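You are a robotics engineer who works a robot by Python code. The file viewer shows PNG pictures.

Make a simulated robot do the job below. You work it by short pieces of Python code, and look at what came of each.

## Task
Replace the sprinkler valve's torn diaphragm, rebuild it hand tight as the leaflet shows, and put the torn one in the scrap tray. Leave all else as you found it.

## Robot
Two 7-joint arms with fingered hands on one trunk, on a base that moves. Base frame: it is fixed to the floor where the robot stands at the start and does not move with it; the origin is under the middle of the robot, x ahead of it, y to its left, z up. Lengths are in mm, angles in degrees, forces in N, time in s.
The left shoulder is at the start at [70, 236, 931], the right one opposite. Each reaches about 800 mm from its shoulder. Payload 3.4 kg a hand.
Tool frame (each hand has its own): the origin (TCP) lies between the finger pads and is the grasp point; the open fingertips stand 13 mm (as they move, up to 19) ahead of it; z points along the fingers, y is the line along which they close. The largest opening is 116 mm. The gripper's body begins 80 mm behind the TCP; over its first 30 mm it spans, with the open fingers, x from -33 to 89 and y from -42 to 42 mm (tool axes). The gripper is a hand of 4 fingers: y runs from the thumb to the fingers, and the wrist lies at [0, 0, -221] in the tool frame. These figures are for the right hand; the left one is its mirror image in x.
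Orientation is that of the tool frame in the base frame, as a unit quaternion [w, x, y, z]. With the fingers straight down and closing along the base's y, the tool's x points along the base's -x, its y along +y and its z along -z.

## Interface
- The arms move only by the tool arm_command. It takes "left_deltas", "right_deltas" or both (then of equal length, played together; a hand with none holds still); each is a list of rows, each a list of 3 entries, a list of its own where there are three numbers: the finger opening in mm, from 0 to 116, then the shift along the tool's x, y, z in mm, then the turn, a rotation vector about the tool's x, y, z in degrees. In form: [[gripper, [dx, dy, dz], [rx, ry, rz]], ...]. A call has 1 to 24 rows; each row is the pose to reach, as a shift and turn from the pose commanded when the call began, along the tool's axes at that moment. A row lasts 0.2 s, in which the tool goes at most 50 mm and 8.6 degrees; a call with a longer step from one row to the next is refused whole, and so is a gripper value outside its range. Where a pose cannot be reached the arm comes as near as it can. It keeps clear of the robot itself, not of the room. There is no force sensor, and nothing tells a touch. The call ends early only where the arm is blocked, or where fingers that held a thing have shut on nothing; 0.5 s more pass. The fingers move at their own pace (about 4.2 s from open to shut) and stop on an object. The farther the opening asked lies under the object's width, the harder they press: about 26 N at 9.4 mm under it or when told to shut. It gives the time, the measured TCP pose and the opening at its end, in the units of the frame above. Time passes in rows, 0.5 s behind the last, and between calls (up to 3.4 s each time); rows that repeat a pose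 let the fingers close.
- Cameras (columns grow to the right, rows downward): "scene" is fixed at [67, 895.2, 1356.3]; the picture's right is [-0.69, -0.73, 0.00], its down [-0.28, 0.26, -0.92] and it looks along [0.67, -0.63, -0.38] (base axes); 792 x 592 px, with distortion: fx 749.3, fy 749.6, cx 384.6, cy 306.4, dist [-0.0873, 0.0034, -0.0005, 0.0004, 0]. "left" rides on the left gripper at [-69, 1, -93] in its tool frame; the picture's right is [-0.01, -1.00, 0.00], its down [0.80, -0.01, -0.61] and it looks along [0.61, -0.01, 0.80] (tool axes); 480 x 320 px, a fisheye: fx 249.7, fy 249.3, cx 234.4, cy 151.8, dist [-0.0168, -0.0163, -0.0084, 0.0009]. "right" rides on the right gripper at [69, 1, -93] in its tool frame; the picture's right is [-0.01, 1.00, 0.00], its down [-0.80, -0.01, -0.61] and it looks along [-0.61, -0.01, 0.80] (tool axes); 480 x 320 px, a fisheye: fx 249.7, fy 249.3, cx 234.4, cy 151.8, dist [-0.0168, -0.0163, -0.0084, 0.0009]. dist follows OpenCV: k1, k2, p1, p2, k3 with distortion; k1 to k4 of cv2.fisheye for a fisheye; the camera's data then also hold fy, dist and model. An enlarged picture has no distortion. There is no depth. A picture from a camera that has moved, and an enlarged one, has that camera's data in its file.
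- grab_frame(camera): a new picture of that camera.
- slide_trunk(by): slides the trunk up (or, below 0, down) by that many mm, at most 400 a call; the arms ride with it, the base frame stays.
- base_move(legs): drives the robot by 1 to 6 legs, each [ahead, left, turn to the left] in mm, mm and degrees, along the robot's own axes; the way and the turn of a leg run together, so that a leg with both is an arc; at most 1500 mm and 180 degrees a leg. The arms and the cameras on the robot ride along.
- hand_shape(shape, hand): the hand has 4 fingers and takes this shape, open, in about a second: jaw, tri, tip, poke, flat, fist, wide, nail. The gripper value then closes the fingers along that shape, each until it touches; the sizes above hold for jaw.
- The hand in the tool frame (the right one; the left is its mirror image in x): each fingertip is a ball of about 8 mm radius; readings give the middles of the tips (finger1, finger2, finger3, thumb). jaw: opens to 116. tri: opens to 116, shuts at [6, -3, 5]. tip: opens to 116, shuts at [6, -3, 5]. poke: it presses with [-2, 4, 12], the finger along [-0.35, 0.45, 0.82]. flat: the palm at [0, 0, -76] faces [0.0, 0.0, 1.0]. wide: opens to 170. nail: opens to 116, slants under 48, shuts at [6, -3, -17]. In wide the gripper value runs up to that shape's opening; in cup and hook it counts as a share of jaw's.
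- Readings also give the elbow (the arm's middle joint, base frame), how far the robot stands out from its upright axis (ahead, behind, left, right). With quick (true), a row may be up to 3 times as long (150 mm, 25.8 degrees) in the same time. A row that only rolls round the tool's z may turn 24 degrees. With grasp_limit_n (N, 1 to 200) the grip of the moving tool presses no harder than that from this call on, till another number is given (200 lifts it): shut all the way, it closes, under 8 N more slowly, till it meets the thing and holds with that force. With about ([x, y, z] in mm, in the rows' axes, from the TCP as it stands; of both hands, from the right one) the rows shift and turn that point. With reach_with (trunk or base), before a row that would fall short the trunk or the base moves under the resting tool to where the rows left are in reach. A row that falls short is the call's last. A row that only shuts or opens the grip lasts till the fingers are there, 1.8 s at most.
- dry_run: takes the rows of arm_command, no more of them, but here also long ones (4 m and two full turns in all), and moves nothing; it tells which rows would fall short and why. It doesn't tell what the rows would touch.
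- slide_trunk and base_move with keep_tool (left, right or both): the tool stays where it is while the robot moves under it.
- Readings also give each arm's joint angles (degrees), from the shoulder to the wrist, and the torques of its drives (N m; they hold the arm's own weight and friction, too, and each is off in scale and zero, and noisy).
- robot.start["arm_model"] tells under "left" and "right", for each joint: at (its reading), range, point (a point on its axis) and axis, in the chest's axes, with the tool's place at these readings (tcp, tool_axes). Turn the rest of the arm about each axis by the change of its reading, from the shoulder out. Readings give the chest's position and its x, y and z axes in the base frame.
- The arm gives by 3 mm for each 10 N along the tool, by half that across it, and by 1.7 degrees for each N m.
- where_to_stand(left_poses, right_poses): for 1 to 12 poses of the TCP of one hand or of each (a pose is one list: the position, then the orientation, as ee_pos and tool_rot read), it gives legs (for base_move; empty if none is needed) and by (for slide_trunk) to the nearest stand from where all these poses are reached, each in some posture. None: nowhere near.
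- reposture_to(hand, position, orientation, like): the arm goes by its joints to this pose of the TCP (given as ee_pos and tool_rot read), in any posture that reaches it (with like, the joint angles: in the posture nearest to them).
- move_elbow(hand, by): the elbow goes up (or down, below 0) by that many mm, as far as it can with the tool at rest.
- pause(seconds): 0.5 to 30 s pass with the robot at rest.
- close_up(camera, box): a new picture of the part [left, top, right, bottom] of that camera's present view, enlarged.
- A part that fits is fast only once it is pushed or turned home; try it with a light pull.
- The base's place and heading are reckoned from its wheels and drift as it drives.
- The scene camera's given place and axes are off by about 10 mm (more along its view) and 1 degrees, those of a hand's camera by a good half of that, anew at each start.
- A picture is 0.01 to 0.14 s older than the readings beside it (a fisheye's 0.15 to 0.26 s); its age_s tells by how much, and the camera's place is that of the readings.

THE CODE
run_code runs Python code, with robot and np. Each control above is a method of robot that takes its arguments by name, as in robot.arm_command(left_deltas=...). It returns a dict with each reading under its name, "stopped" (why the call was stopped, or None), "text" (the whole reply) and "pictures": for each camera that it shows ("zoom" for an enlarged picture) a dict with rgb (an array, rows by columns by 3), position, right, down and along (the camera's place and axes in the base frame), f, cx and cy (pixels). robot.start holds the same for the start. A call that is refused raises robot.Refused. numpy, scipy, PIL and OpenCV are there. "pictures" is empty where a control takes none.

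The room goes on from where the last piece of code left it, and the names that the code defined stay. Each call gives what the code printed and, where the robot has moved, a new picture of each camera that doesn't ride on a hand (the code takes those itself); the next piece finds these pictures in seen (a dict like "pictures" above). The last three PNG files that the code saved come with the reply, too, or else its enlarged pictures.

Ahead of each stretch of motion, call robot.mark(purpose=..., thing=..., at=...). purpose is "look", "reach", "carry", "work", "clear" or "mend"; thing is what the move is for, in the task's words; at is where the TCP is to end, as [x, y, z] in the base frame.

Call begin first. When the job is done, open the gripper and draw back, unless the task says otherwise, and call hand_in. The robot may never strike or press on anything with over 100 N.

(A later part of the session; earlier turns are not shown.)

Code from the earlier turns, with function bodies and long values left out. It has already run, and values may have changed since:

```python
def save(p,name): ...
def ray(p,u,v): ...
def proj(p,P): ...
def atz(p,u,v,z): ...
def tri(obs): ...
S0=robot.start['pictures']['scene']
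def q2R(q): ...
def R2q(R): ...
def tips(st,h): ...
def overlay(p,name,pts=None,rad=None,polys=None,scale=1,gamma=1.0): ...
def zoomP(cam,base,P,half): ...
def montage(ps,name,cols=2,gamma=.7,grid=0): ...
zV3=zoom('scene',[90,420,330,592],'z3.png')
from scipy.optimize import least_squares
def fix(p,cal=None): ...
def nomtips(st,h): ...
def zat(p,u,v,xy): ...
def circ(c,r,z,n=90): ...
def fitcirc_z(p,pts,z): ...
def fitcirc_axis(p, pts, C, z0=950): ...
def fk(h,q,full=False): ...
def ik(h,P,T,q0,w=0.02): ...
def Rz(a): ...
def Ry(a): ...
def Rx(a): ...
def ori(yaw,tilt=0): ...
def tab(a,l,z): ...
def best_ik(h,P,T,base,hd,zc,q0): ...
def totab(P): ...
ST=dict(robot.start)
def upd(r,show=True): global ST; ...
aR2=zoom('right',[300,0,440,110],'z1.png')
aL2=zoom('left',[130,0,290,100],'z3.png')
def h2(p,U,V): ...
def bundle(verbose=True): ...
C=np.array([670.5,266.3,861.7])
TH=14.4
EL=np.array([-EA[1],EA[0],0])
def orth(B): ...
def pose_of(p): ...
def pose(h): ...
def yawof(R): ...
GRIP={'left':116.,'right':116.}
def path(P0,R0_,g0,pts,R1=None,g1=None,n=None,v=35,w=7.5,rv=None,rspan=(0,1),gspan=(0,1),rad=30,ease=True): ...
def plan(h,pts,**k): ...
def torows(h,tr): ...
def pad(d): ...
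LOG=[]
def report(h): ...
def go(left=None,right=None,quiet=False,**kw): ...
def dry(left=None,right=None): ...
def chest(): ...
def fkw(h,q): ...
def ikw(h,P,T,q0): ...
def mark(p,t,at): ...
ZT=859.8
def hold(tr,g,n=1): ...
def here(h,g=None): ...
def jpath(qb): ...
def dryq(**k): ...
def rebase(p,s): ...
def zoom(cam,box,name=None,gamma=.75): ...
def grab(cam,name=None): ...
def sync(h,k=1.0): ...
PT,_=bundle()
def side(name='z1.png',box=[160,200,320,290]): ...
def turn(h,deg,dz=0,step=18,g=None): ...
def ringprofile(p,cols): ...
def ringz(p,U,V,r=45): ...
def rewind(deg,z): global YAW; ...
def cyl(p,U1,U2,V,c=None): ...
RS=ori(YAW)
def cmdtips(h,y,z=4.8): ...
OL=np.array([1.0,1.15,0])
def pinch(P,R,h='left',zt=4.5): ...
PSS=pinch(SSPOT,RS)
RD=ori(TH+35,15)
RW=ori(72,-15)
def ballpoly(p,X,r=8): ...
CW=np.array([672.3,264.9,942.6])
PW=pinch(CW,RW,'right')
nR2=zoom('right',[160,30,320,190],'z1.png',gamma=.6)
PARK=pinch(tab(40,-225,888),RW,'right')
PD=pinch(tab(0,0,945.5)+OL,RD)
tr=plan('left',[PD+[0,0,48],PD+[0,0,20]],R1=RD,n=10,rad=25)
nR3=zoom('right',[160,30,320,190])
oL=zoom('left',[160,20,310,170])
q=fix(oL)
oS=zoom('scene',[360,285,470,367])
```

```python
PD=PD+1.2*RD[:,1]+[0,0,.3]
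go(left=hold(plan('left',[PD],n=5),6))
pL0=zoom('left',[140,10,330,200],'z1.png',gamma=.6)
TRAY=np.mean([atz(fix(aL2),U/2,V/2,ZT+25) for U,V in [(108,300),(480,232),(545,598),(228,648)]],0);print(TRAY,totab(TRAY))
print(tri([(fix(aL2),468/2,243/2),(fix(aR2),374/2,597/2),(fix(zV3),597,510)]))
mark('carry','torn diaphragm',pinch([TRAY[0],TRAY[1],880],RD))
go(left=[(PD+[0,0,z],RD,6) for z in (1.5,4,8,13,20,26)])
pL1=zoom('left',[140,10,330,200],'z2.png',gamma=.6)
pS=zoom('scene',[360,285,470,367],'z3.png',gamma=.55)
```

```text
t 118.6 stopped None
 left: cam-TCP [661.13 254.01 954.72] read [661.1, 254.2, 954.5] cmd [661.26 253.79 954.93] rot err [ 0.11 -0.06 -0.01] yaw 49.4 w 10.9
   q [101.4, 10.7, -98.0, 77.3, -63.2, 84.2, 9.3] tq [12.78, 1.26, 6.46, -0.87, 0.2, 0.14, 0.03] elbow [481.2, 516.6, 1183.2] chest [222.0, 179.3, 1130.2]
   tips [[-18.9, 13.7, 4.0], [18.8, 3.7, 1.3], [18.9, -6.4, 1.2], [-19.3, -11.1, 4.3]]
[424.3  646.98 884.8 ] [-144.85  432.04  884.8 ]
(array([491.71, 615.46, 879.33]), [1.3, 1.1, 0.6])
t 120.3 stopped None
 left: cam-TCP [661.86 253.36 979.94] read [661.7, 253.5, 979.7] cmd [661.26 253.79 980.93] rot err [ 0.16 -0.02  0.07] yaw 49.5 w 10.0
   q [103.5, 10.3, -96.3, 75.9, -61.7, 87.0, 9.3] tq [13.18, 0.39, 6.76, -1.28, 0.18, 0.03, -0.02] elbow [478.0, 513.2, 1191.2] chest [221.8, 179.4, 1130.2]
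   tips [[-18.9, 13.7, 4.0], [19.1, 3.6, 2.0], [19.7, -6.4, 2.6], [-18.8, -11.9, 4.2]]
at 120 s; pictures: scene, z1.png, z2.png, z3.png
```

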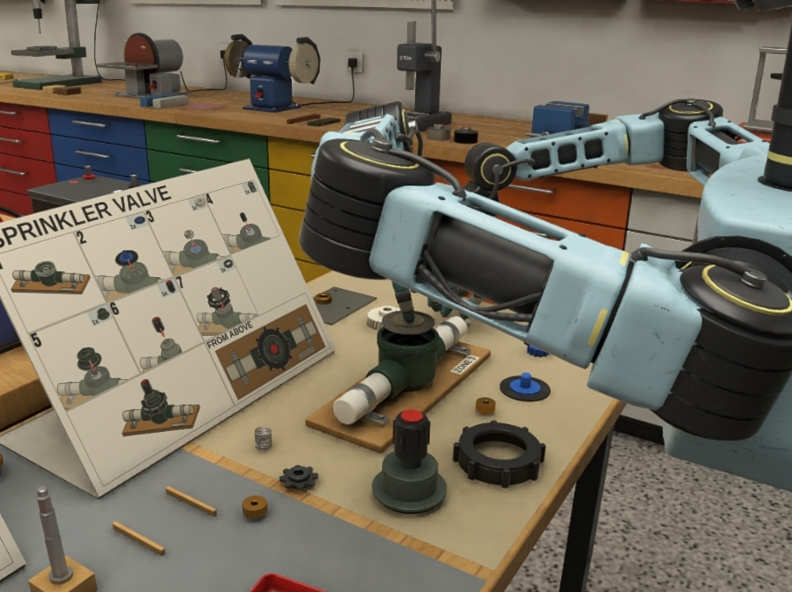

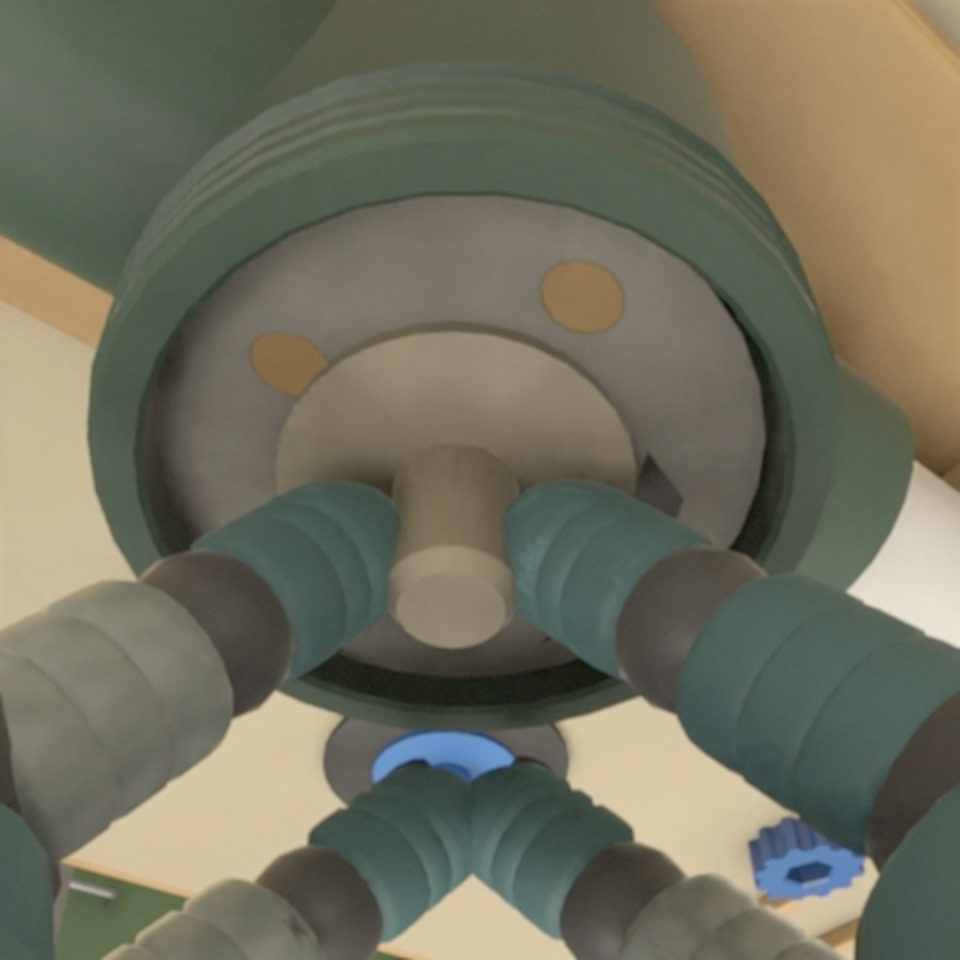

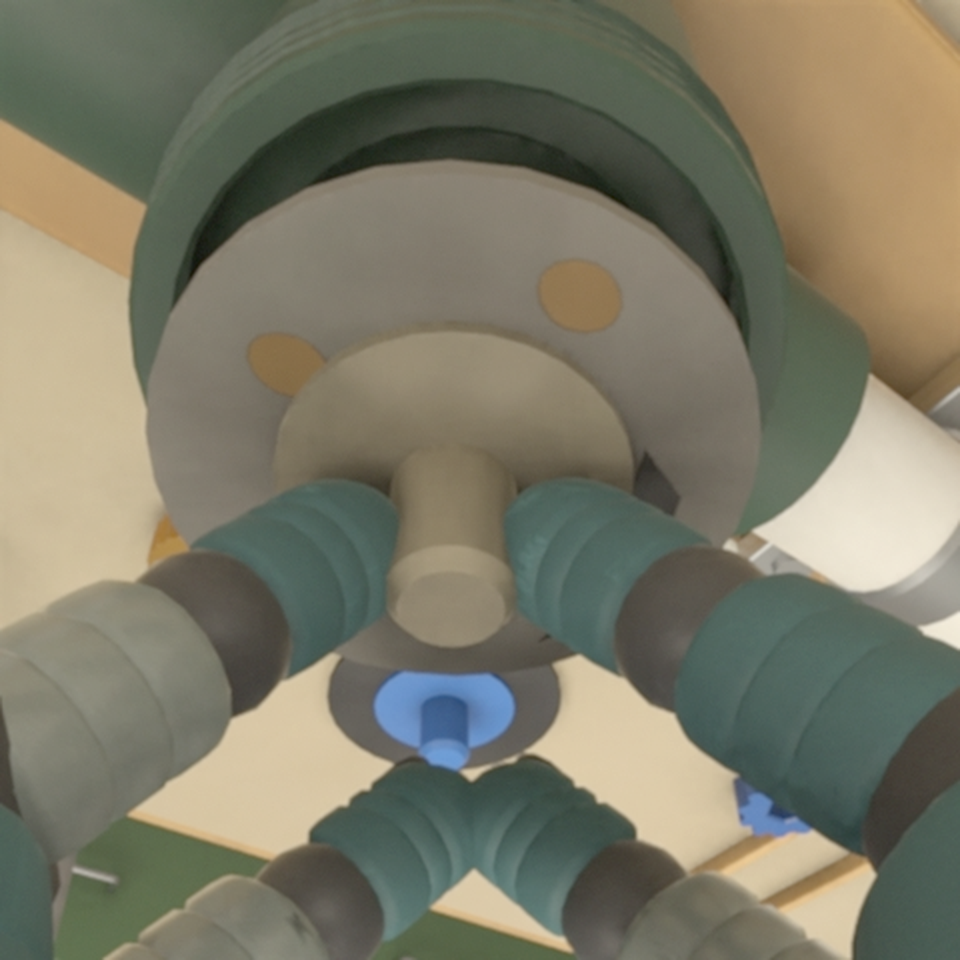

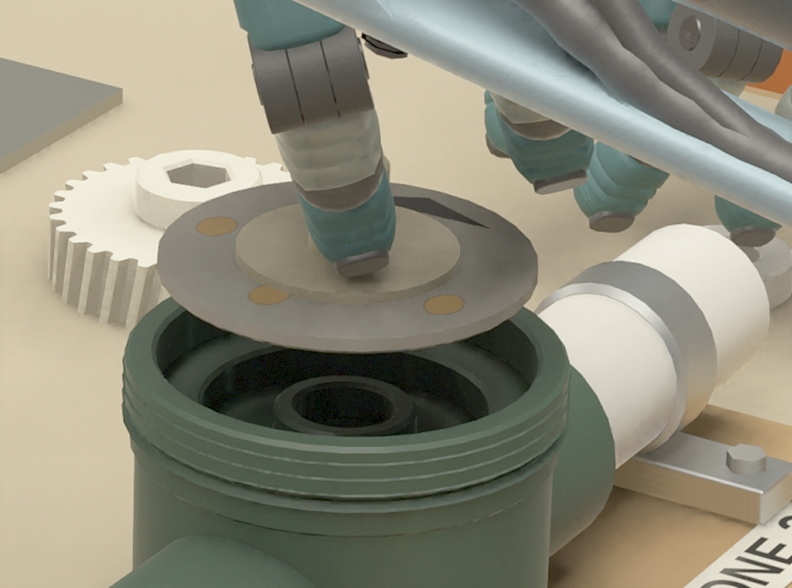

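```python
TRAY=np.mean([atz(fix(aL2),U/2,V/2,881) for U,V in [(108,300),(480,232),(545,598),(228,648)]],0);print(totab(TRAY))
print('post',totab(atz(fix(S0),63,580,ZT+20)),zat(S0,43,490,atz(fix(S0),63,580,ZT+20)))
PTR=pinch([TRAY[0]+4,TRAY[1]-3,878],RD)
ND=PT['blue'].copy();ND[:2]=(PT['blue'][:2]+PT['pin'][:2])/2;ND[2]=864.8+10.7
PN=pinch(ND+OL,RD)
tr1=plan('left',[pinch(tab(-3,20,1000),RD),pinch(tab(-45,220,1000),RD),PTR+[0,0,75],PTR+[0,0,12]],n=16,rad=50)
print(dryq(left=tr1))
a=plan('left',[pinch(tab(-3,20,1000),RD),pinch(tab(-45,220,1000),RD),PTR+[0,0,75],PTR],n=12,rad=50)
b=path(PTR,RD,6,[PTR+[0,0,70],pinch(tab(-125,300,1005),RD),pinch(tab(-120,100,1000),RD),PN+[0,0,60],PN],n=12)
print(dryq(left=a+b))
```

```text
[-145.59  432.84  881.  ]
post [ 56.02 491.88 879.8 ] (975.3, 0.0)
every row is in reach
every row is in reach
at 120 s; pictures: scene
```

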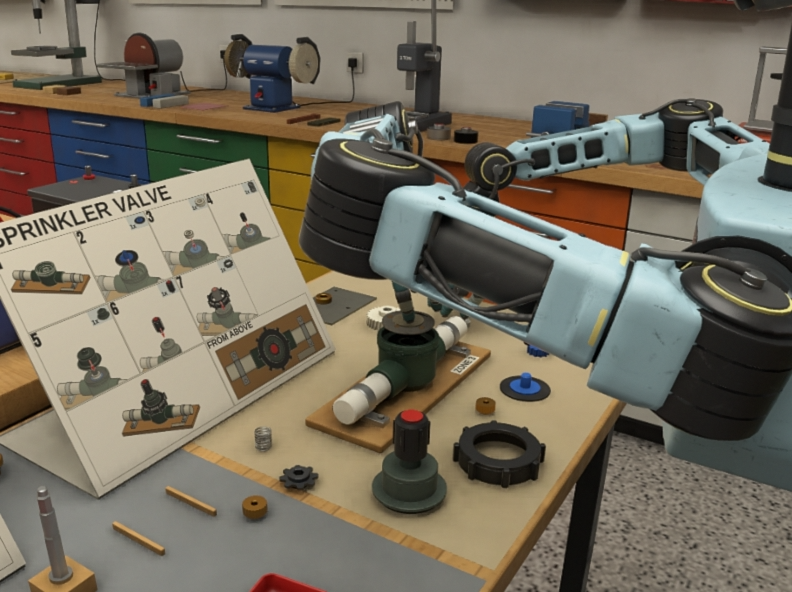

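```python
mark('carry','torn diaphragm',PTR)
go(left=tr1)
grab('left','l.png')
nR4=zoom('right',[160,30,320,190]);montage([nR3,nR4],'z1.png')
```

```text
t 124.9 stopped None
 left: cam-TCP [416.57 632.36 899.16] read [416.4, 632.4, 899.4] cmd [416.52 631.89 899.13] rot err [ 0.1  -0.03 -0.01] yaw 49.4 w 10.1
   q [97.8, 98.3, -100.2, 120.8, -79.7, 96.3, -31.9] tq [4.44, -1.66, 6.67, 0.32, 0.2, 0.2, 0.0] elbow [146.6, 688.3, 1124.3] chest [217.9, 181.3, 1130.3]
   tips [[-18.9, 13.7, 4.0], [19.1, 3.6, 2.0], [19.7, -6.4, 2.6], [-18.8, -11.9, 4.2]]
at 125 s; pictures: scene, l.png, z1.png
```

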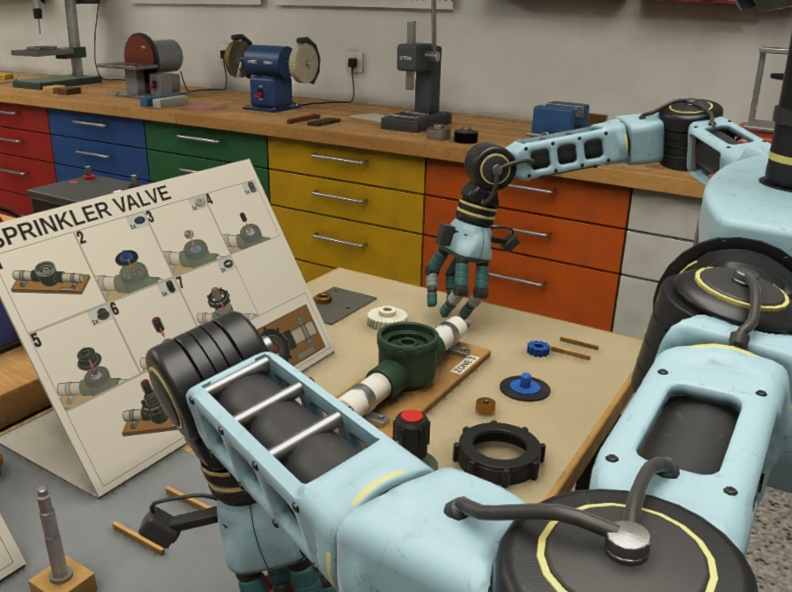

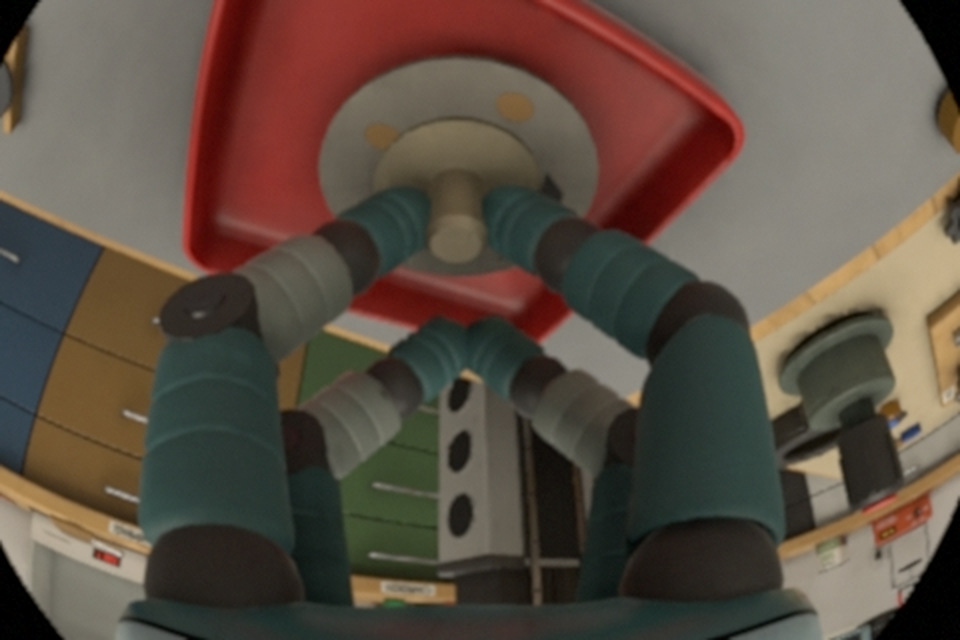

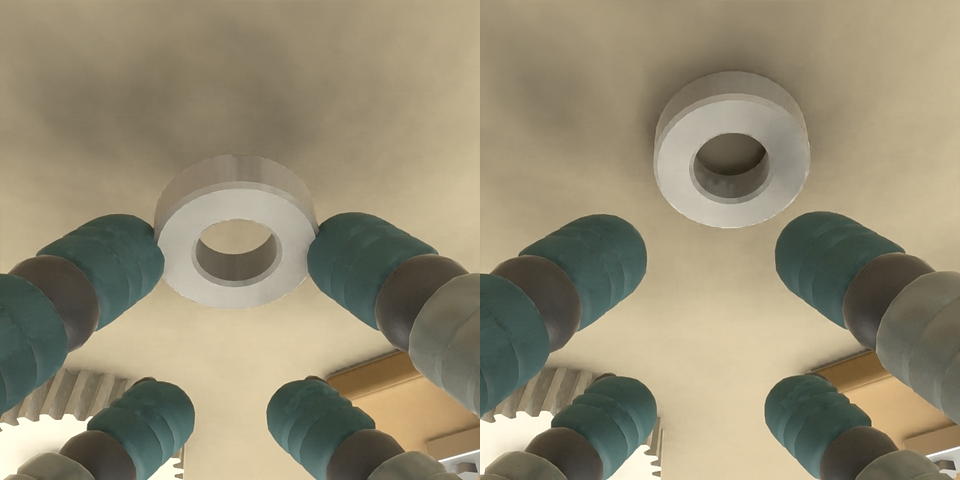

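```python
print([ (s['t'],s['right_gripper_width'],s['right_fingertips'][0][1],s['right_fingertips'][1][1]) for s,c in LOG[-7:]])
go(left=plan('left',[PTR],n=3))
mark('clear','torn diaphragm',PTR+[0,0,70])
go(left=here('left',27),quiet=True)
grab('left','l.png')
mark('reach','new diaphragm',PN)
tr=plan('left',[PTR+[0,0,70],pinch(tab(-120,300,1005),RD),pinch(tab(-118,110,1002),RD),PN+[0,0,65],PN+[0,0,20]],n=19,rad=45)
print(dryq(left=tr))
go(left=tr)
qL=zoom('left',[160,20,310,170]);q=fix(qL);overlay(q,'z2.png',polys=[circ(ND,20,864.8),circ(ND,5,882.8)],scale=2,gamma=.7)
qS=zoom('scene',[470,335,580,417]);overlay(fix(qS),'z3.png',pts=cmdtips('left',21),rad=8,gamma=.55,scale=1.4,polys=[np.array([ND-[0,0,20],ND+[0,0,50]])])
```

```text
[(107.2, 22.7, 22.0, 12.1), (109.3, 24.8, 22.9, 20.4), (112.3, 23.7, 22.4, 16.4), (115.8, 23.7, 22.4, 15.3), (118.6, 23.8, 22.4, 17.7), (120.3, 22.4, 19.0, 19.3), (124.9, 22.4, 19.0, 19.3)]
t 126.1 stopped None
 left: cam-TCP [415.6  631.91 887.04] read [415.5, 632.1, 886.9] cmd [416.52 631.89 887.13] rot err [ 0.09 -0.09  0.02] yaw 49.4 w 10.1
   q [101.7, 98.2, -105.9, 120.6, -81.1, 95.1, -32.1] tq [3.58, -1.52, 5.9, 0.3, 0.01, -0.03, -0.01] elbow [145.7, 690.6, 1120.9] chest [219.0, 181.5, 1129.8]
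   tips [[-18.9, 13.7, 4.0], [19.1, 3.6, 2.0], [19.7, -6.4, 2.6], [-18.8, -11.9, 4.2]]
t 127.3 stopped None
every row is in reach
t 132.3 stopped None
 left: cam-TCP [553.3  137.32 903.09] read [553.1, 137.6, 903.0] cmd [554.11 137.54 904.63] rot err [0.09 0.05 0.08] yaw 49.5 w 27.8
   q [100.7, -0.1, -101.3, 93.8, -67.3, 69.6, 33.2] tq [10.16, 1.46, 6.66, -0.56, 0.08, -0.13, -0.02] elbow [496.2, 466.0, 1174.7] chest [221.5, 178.1, 1130.9]
   tips [[-19.1, 21.8, 4.6], [19.4, 20.8, 4.6], [18.2, -21.2, 5.2], [-18.7, -22.0, 5.0]]
at 132 s; pictures: scene, l.png, z2.png, z3.png
```

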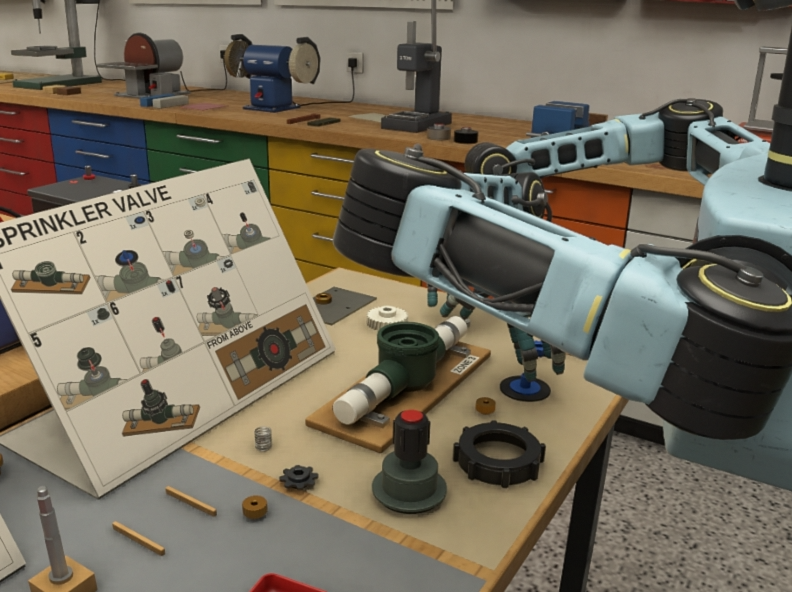

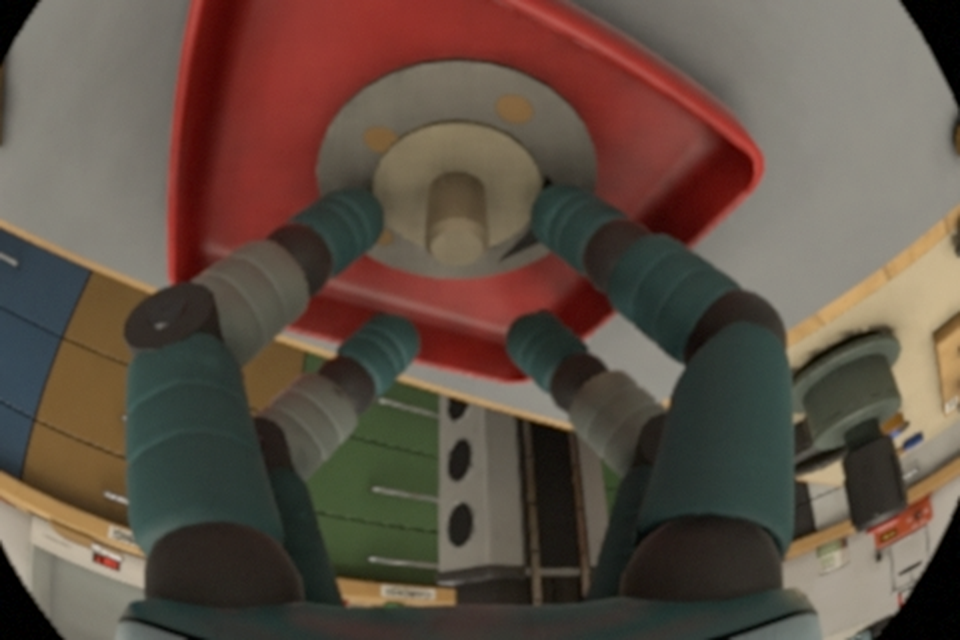

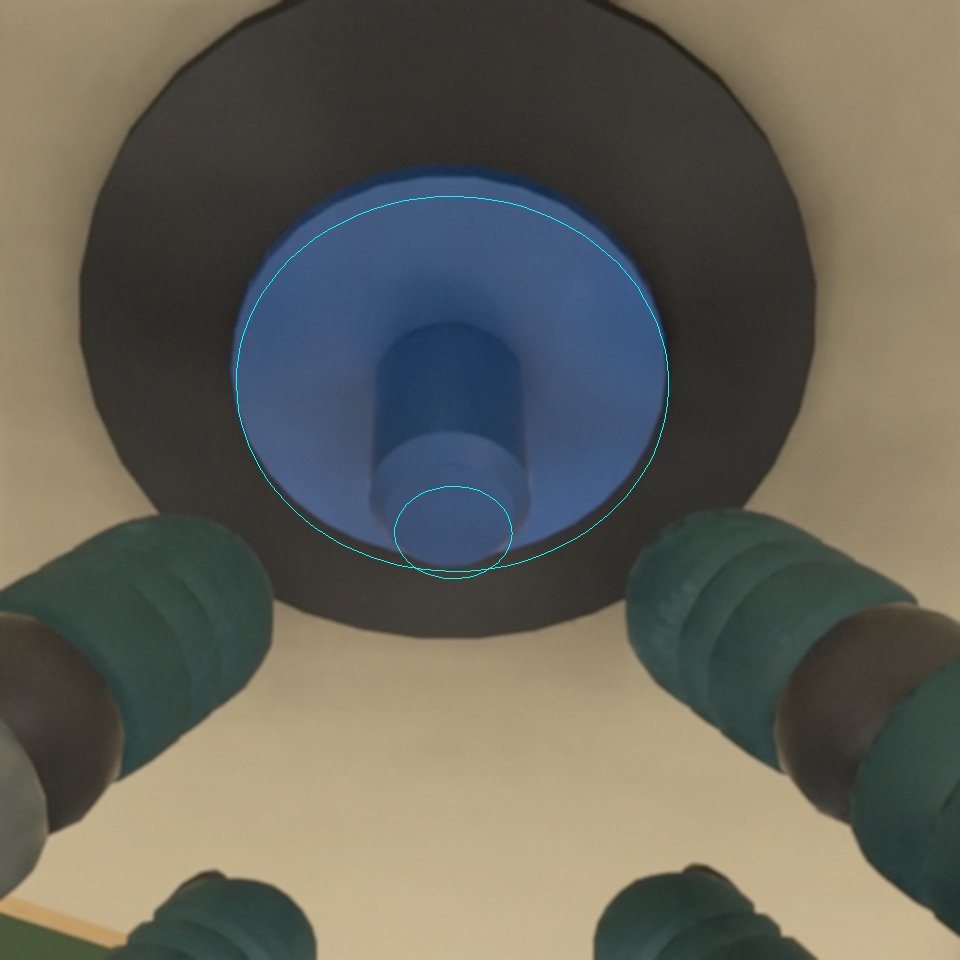

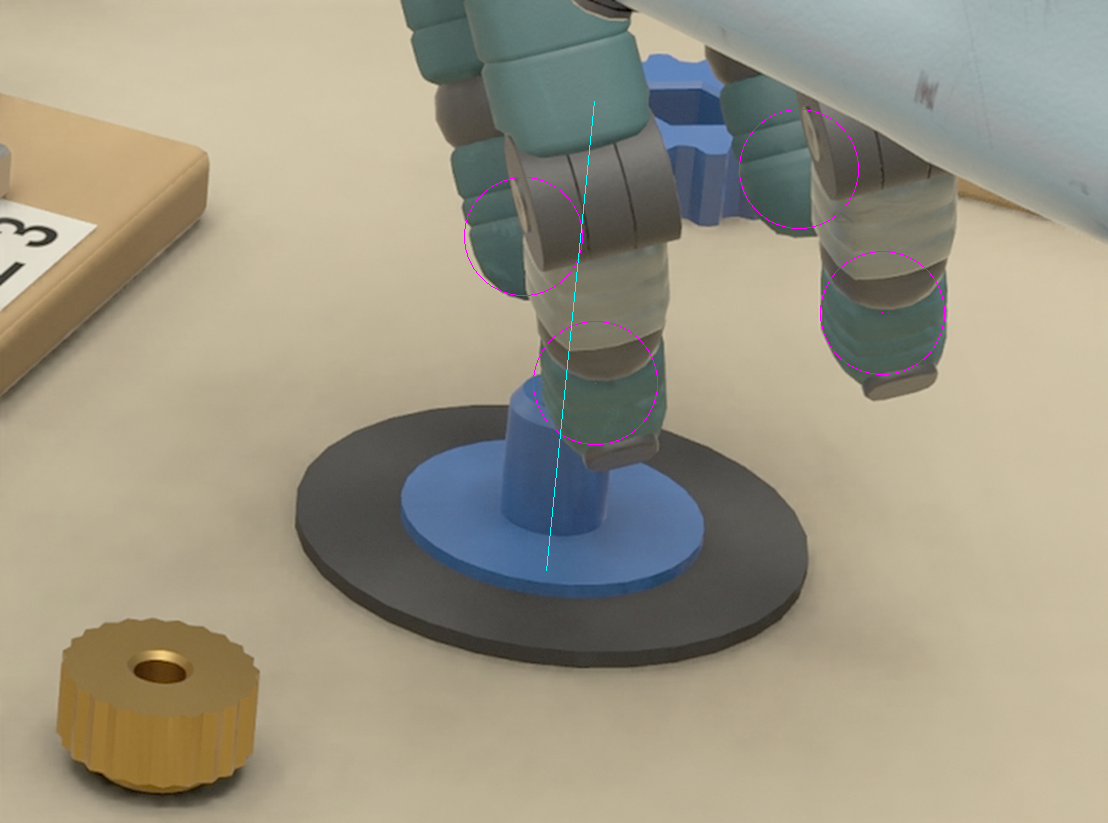

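```python
PN=PN+[0,0,.8]
go(left=hold(plan('left',[PN],n=5),6))
qL1=zoom('left',[140,10,330,200])
mark('carry','new diaphragm',PD)
tr=plan('left',[PN+[0,0,45],PN+[12,12,105],PD+[0,0,42],PD+[0,0,16]],n=15,rad=35)
go(left=tr)
qL2=zoom('left',[140,10,330,200],'z2.png',gamma=.6)
montage([pL1,qL1],'z1.png')
qS2=zoom('scene',[360,285,470,367],'z3.png',gamma=.5)
```

```text
t 135.5 stopped None
 left: cam-TCP [554.44 137.64 885.58] read [554.3, 137.6, 885.6] cmd [554.11 137.54 885.43] rot err [ 0.14 -0.02  0.03] yaw 49.4 w 10.2
   q [99.1, -0.4, -103.1, 93.6, -68.9, 67.9, 33.1] tq [10.69, 0.74, 6.67, -0.61, 0.12, -0.11, 0.01] elbow [497.2, 463.0, 1167.4] chest [221.5, 178.1, 1130.9]
   tips [[-18.4, 12.0, 4.4], [18.0, 5.6, 2.5], [19.2, -3.5, 2.0], [-19.2, -11.7, 3.2]]
t 139.0 stopped None
 left: cam-TCP [661.97 253.91 970.99] read [661.6, 254.1, 971.0] cmd [661.26 253.79 970.93] rot err [ 0.04 -0.07  0.04] yaw 49.4 w 9.1
   q [102.5, 10.3, -96.7, 76.2, -62.4, 86.2, 9.3] tq [12.46, 1.1, 6.44, -0.73, 0.09, -0.1, 0.04] elbow [479.2, 516.3, 1187.9] chest [221.7, 178.6, 1130.7]
   tips [[-18.4, 12.0, 4.4], [19.1, 7.0, 3.2], [18.6, -4.2, 2.0], [-19.0, -11.4, 4.6]]
at 139 s; pictures: scene, z2.png, z1.png, z3.png
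```

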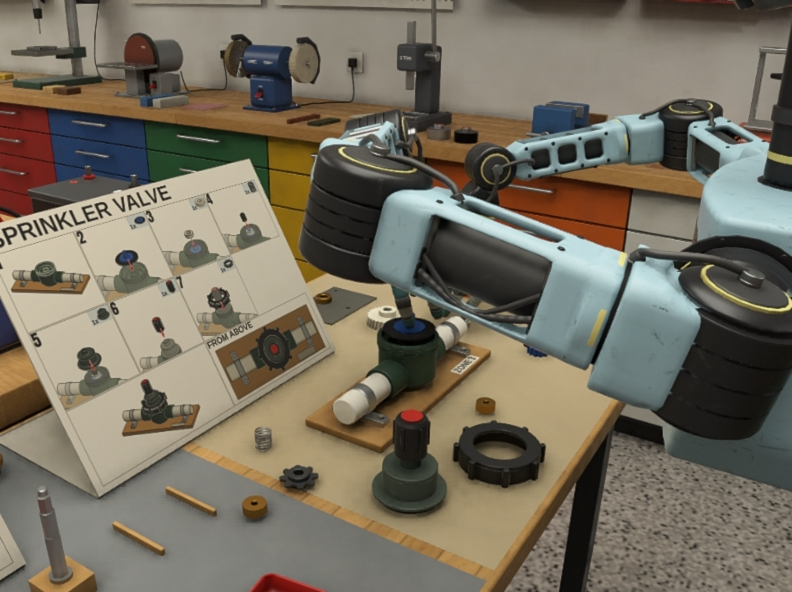

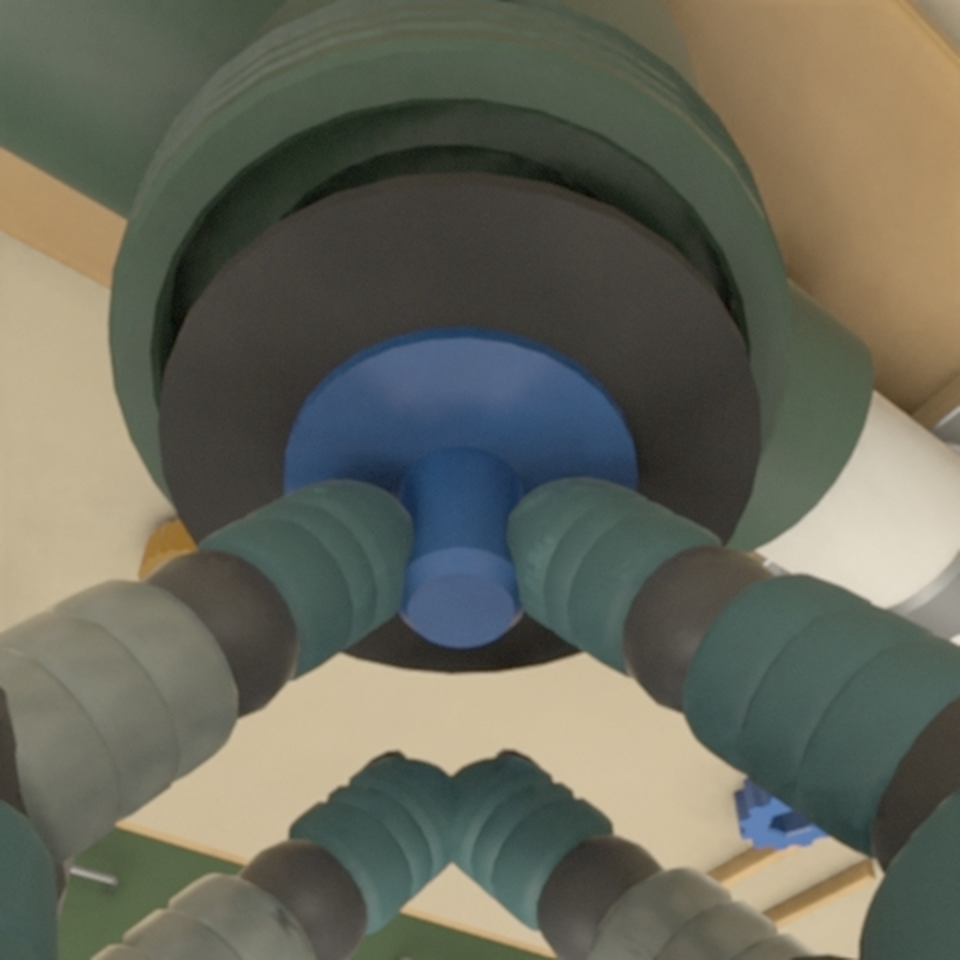

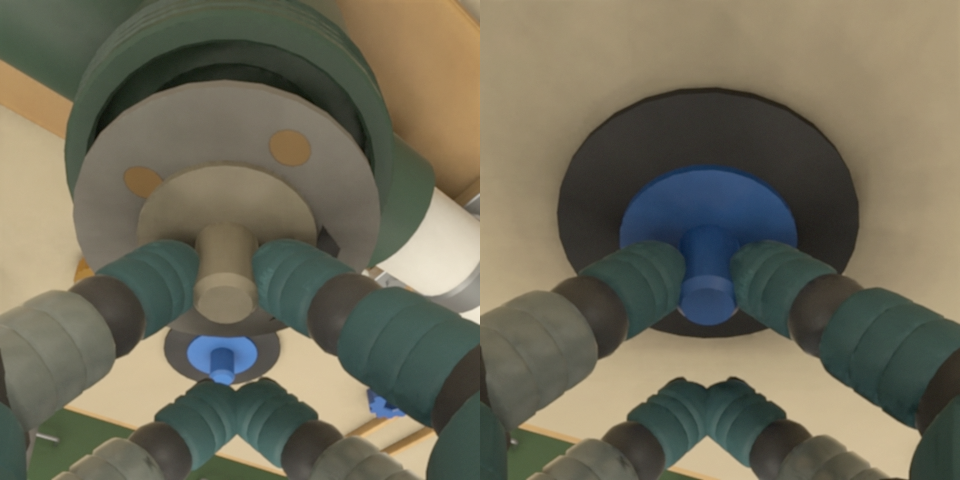

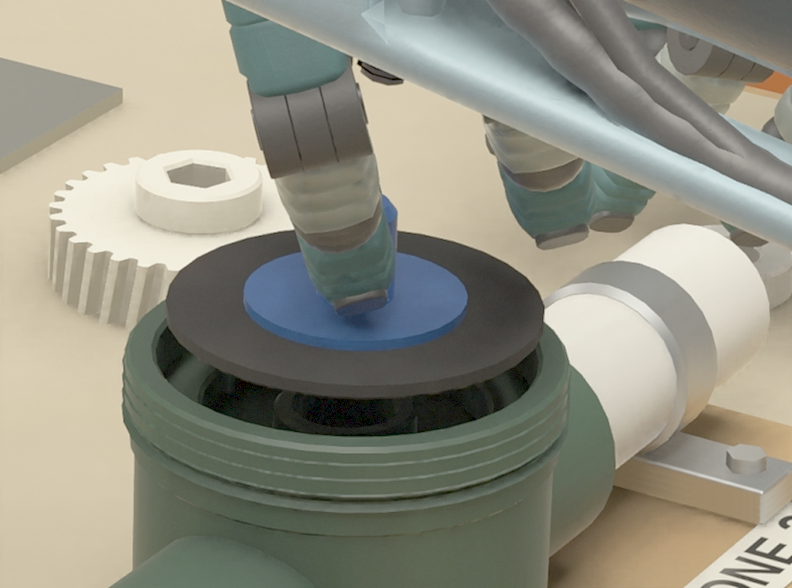

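```python
def H(pts): return [(U/2-.25,V/2-.25) for U,V in pts]
def fit3(p,pts,r,X0):
    q=fix(p)
    def f(x): return [np.linalg.norm(atz(q,u,v,x[2])[:2]-x[:2])-r for u,v in pts]
    s=least_squares(f,X0);return s.x,round(float(np.abs(s.fun).max()),2)
rim=H([(153,350),(175,252),(230,180),(330,120),(450,99),(570,117),(670,178),(730,265),(749,345)])
dia=H([(160,430),(190,318),(260,236),(360,191),(460,181),(570,195),(670,250),(735,330),(761,430),(455,673),(360,658),(570,655)])
a=fitcirc_z(qL2,rim,939.8);b=fitcirc_z(qL2,dia,949.3);print(a,b,(b[0]-a[0])[:2]@ori(TH+35)[:2,:2])
print(fit3(qL2,rim,34.6,tab(0,0,940)),fit3(qL2,dia,34,tab(0,0,950)))
print('scene dia',fitcirc_axis(qS2,[(166,300),(230,245),(290,230),(420,235),(500,262),(545,315),(355,385),(250,368),(470,371)],C,949))
print('scene blue',fitcirc_axis(qS2,[(244,290),(467,297),(355,340),(290,329),(420,333),(290,254),(420,259)],C,951))
print('scene body',cyl(qS2,2*122,2*570,2*380))
print('old in hand',fitcirc_axis(pS,[(158,256),(538,266),(348,343),(250,327),(450,331),(250,191),(440,196)],C,959))
```

```text
(array([673.93, 268.11,  34.25]), 0.19989759861429945) (array([673.18, 265.98,  33.4 ]), 0.31245387472886677) [ 2.1  -0.82]
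(array([673.42, 267.55, 938.76]), 0.2) (array([672.27, 264.94, 947.6 ]), 0.32)
scene dia (array([948.93,  33.8 ,   0.84]), 0.51)
scene blue (array([951.07,  19.96,   0.85]), 0.26)
scene body {'z': 934.6500000000001, 'r': 40.3, 'off': -0.3}
old in hand (array([957.5 ,  34.42,  -0.7 ]), 0.85)
at 139 s; pictures: none, as the robot has not moved
```

```python
XY=ori(TH+35)
PD2=PD-1.3*XY[:,0]+.85*XY[:,1]
go(left=[(PD2+[0,0,z],RD,6) for z in (14,12,10,8,5.5,3,1,-.7)])
qL3=zoom('left',[140,10,330,200],'z2.png',gamma=.6)
qS3=zoom('scene',[360,285,470,367],'z3.png',gamma=.5)
```

```text
t 141.2 stopped None
 left: cam-TCP [661.34 255.28 954.73] read [661.1, 255.3, 954.8] cmd [661.46 255.33 954.23] rot err [ 0.18 -0.1  -0.06] yaw 49.3 w 10.0
   q [101.1, 10.8, -97.6, 77.1, -63.6, 84.5, 9.1] tq [12.17, 1.1, 6.08, -0.36, 0.13, 0.11, 0.02] elbow [479.4, 513.8, 1177.5] chest [221.6, 178.3, 1130.7]
   tips [[-19.4, 11.7, 3.4], [19.1, 7.0, 3.2], [18.6, -4.2, 2.0], [-19.1, -12.8, 3.9]]
at 141 s; pictures: scene, z2.png, z3.png
```

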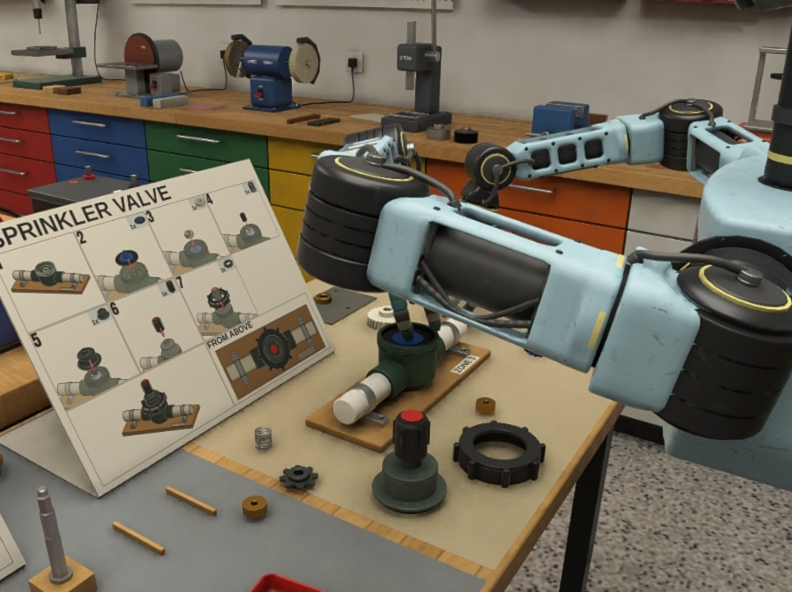

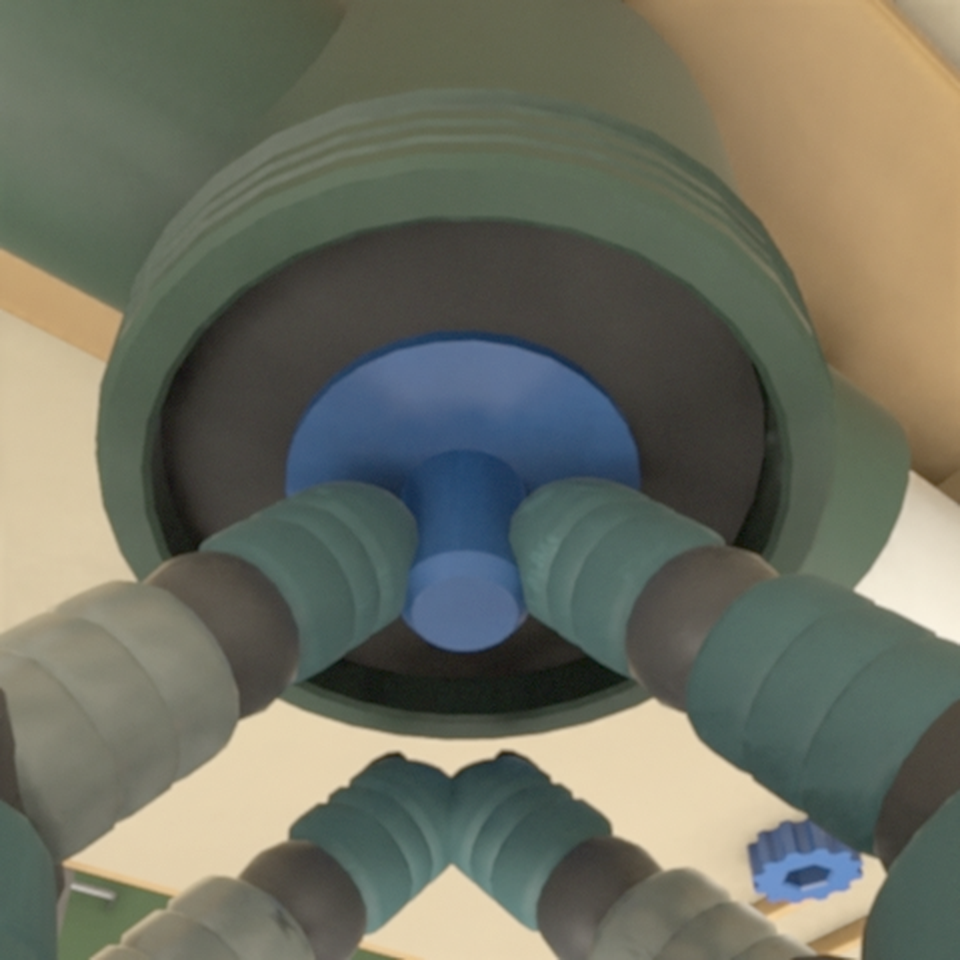

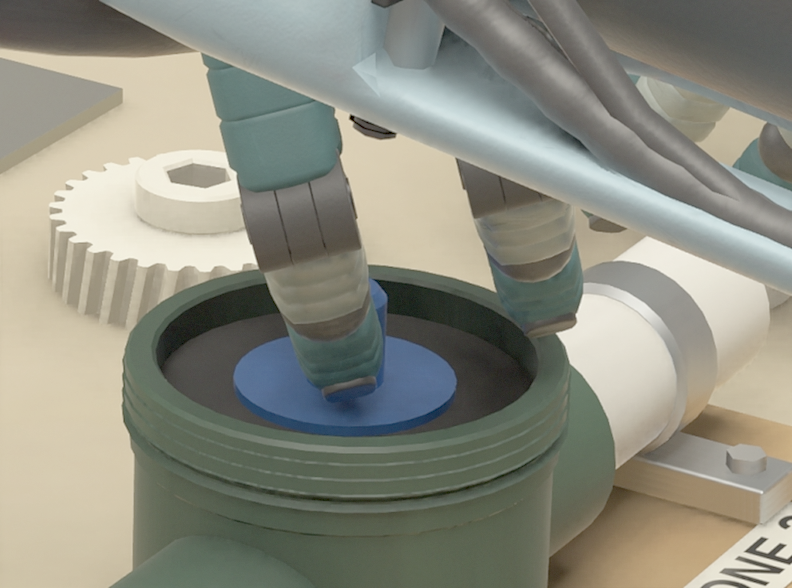

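```python
mark('clear','new diaphragm',PD2+[0,0,30])
go(left=here('left',28)+[(PD2+[0,0,z],RD,28) for z in (5,16,30)],quiet=True)
rS=zoom('scene',[360,285,470,367],'z1.png',gamma=.5)
mark('reach','spring',PSS)
go(left=plan('left',[PD2+[0,0,45]+12*EL,PSS+[0,0,100]-30*EL,PSS+[0,0,50],PSS+[0,0,28]],R1=RS,rspan=(.1,.8),n=11),quiet=True)
w=fit3(nR4,[(174,161),(330,161),(252,95),(252,228),(196,113),(308,114)],15,tab(40,-225,868));print(w,totab(w[0]))
w=fitcirc_z(nR4,[(174,161),(330,161),(252,95),(252,228),(196,113),(308,114)],868.7);print(w)
WS=np.array([w[0][0],w[0][1],861.2])
RN=ori(72)
mark('mend','spacer',pinch(WS+[0,0,9.5],RN,'right',-17))
go(right=plan('right',[pinch(WS+[0,0,36],RN,'right')],R1=RN,n=3),quiet=True)
print([totab(x) for x in cmdtips('right',66)])
```

```text
t 143.2 stopped None
t 145.8 stopped None
(array([761.01,  56.21, 868.6 ]), 0.33) [  34.36 -223.9   868.6 ]
(array([760.99,  56.15,  14.98]), 0.33496776209504375)
t 147.0 stopped None
[array([ -21.67, -189.02,  896.9 ]), array([  -1.31, -156.94,  896.9 ]), array([ 110.14, -227.67,  896.9 ]), array([  89.78, -259.75,  896.9 ])]
at 147 s; pictures: scene, z1.png
```

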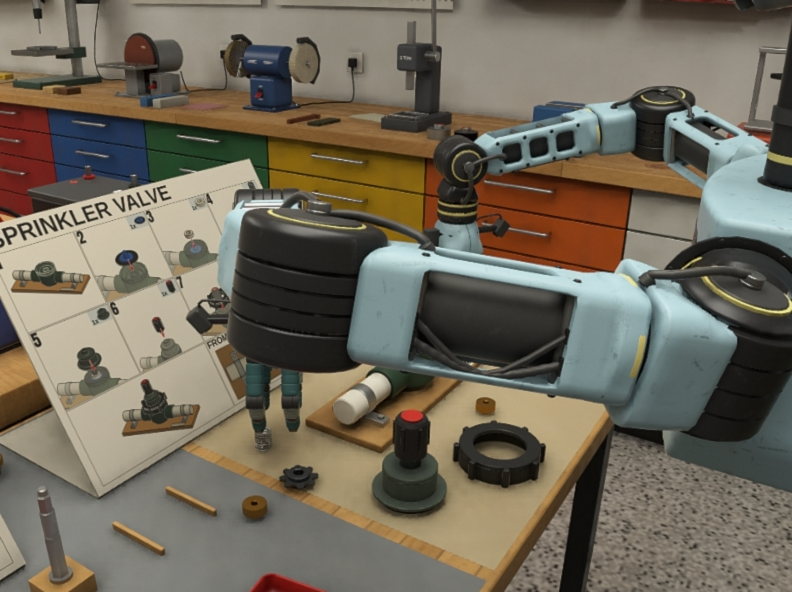

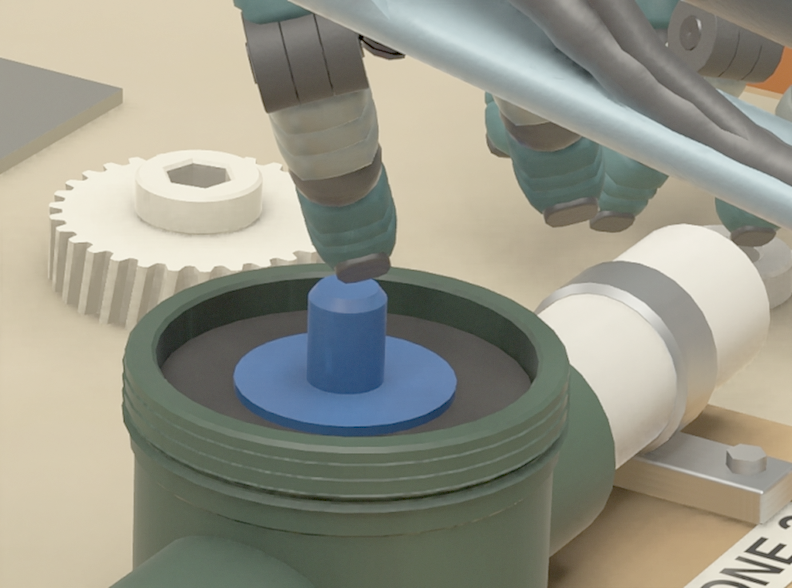

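```python
RN=ori(90)
go(right=plan('right',[pinch(WS+[0,0,36],RN,'right')],R1=RN,n=4),quiet=True)
r=upd(robot.hand_shape(shape='nail',hand='right'));print(ST['right_gripper_width'],ST['right_fingertips'])
GRIP['right']=40
go(right=here('right',40))
grab('right','r.png')
sR=zoom('right',[140,20,340,220],'z1.png',gamma=.6)
```

```text
t 148.1 stopped None
t 149.0 stopped None
115.2 [[20.1, 63.1, 4.6], [-19.1, 64.2, 5.7], [-18.0, -64.0, 5.2], [18.6, -66.0, 4.9]]
t 151.2 stopped None
 right: cam-TCP [760.27  75.61 899.87] read [760.3, 75.5, 899.7] cmd [760.99  74.65 901.7 ] rot err [ 0.25 -0.   -0.31] yaw 89.7 w 40.3
   q [107.2, 49.4, -113.3, 97.1, -80.0, 78.5, 59.2] tq [7.77, -1.18, 6.02, -1.74, -0.06, 0.02, -0.06] elbow [576.7, -167.9, 1181.0] chest [221.0, 180.5, 1131.2]
   tips [[19.5, 25.2, -16.1], [-19.0, 25.5, -16.1], [-18.6, -25.5, -15.3], [19.3, -26.2, -16.7]]
at 151 s; pictures: scene, r.png, z1.png
```

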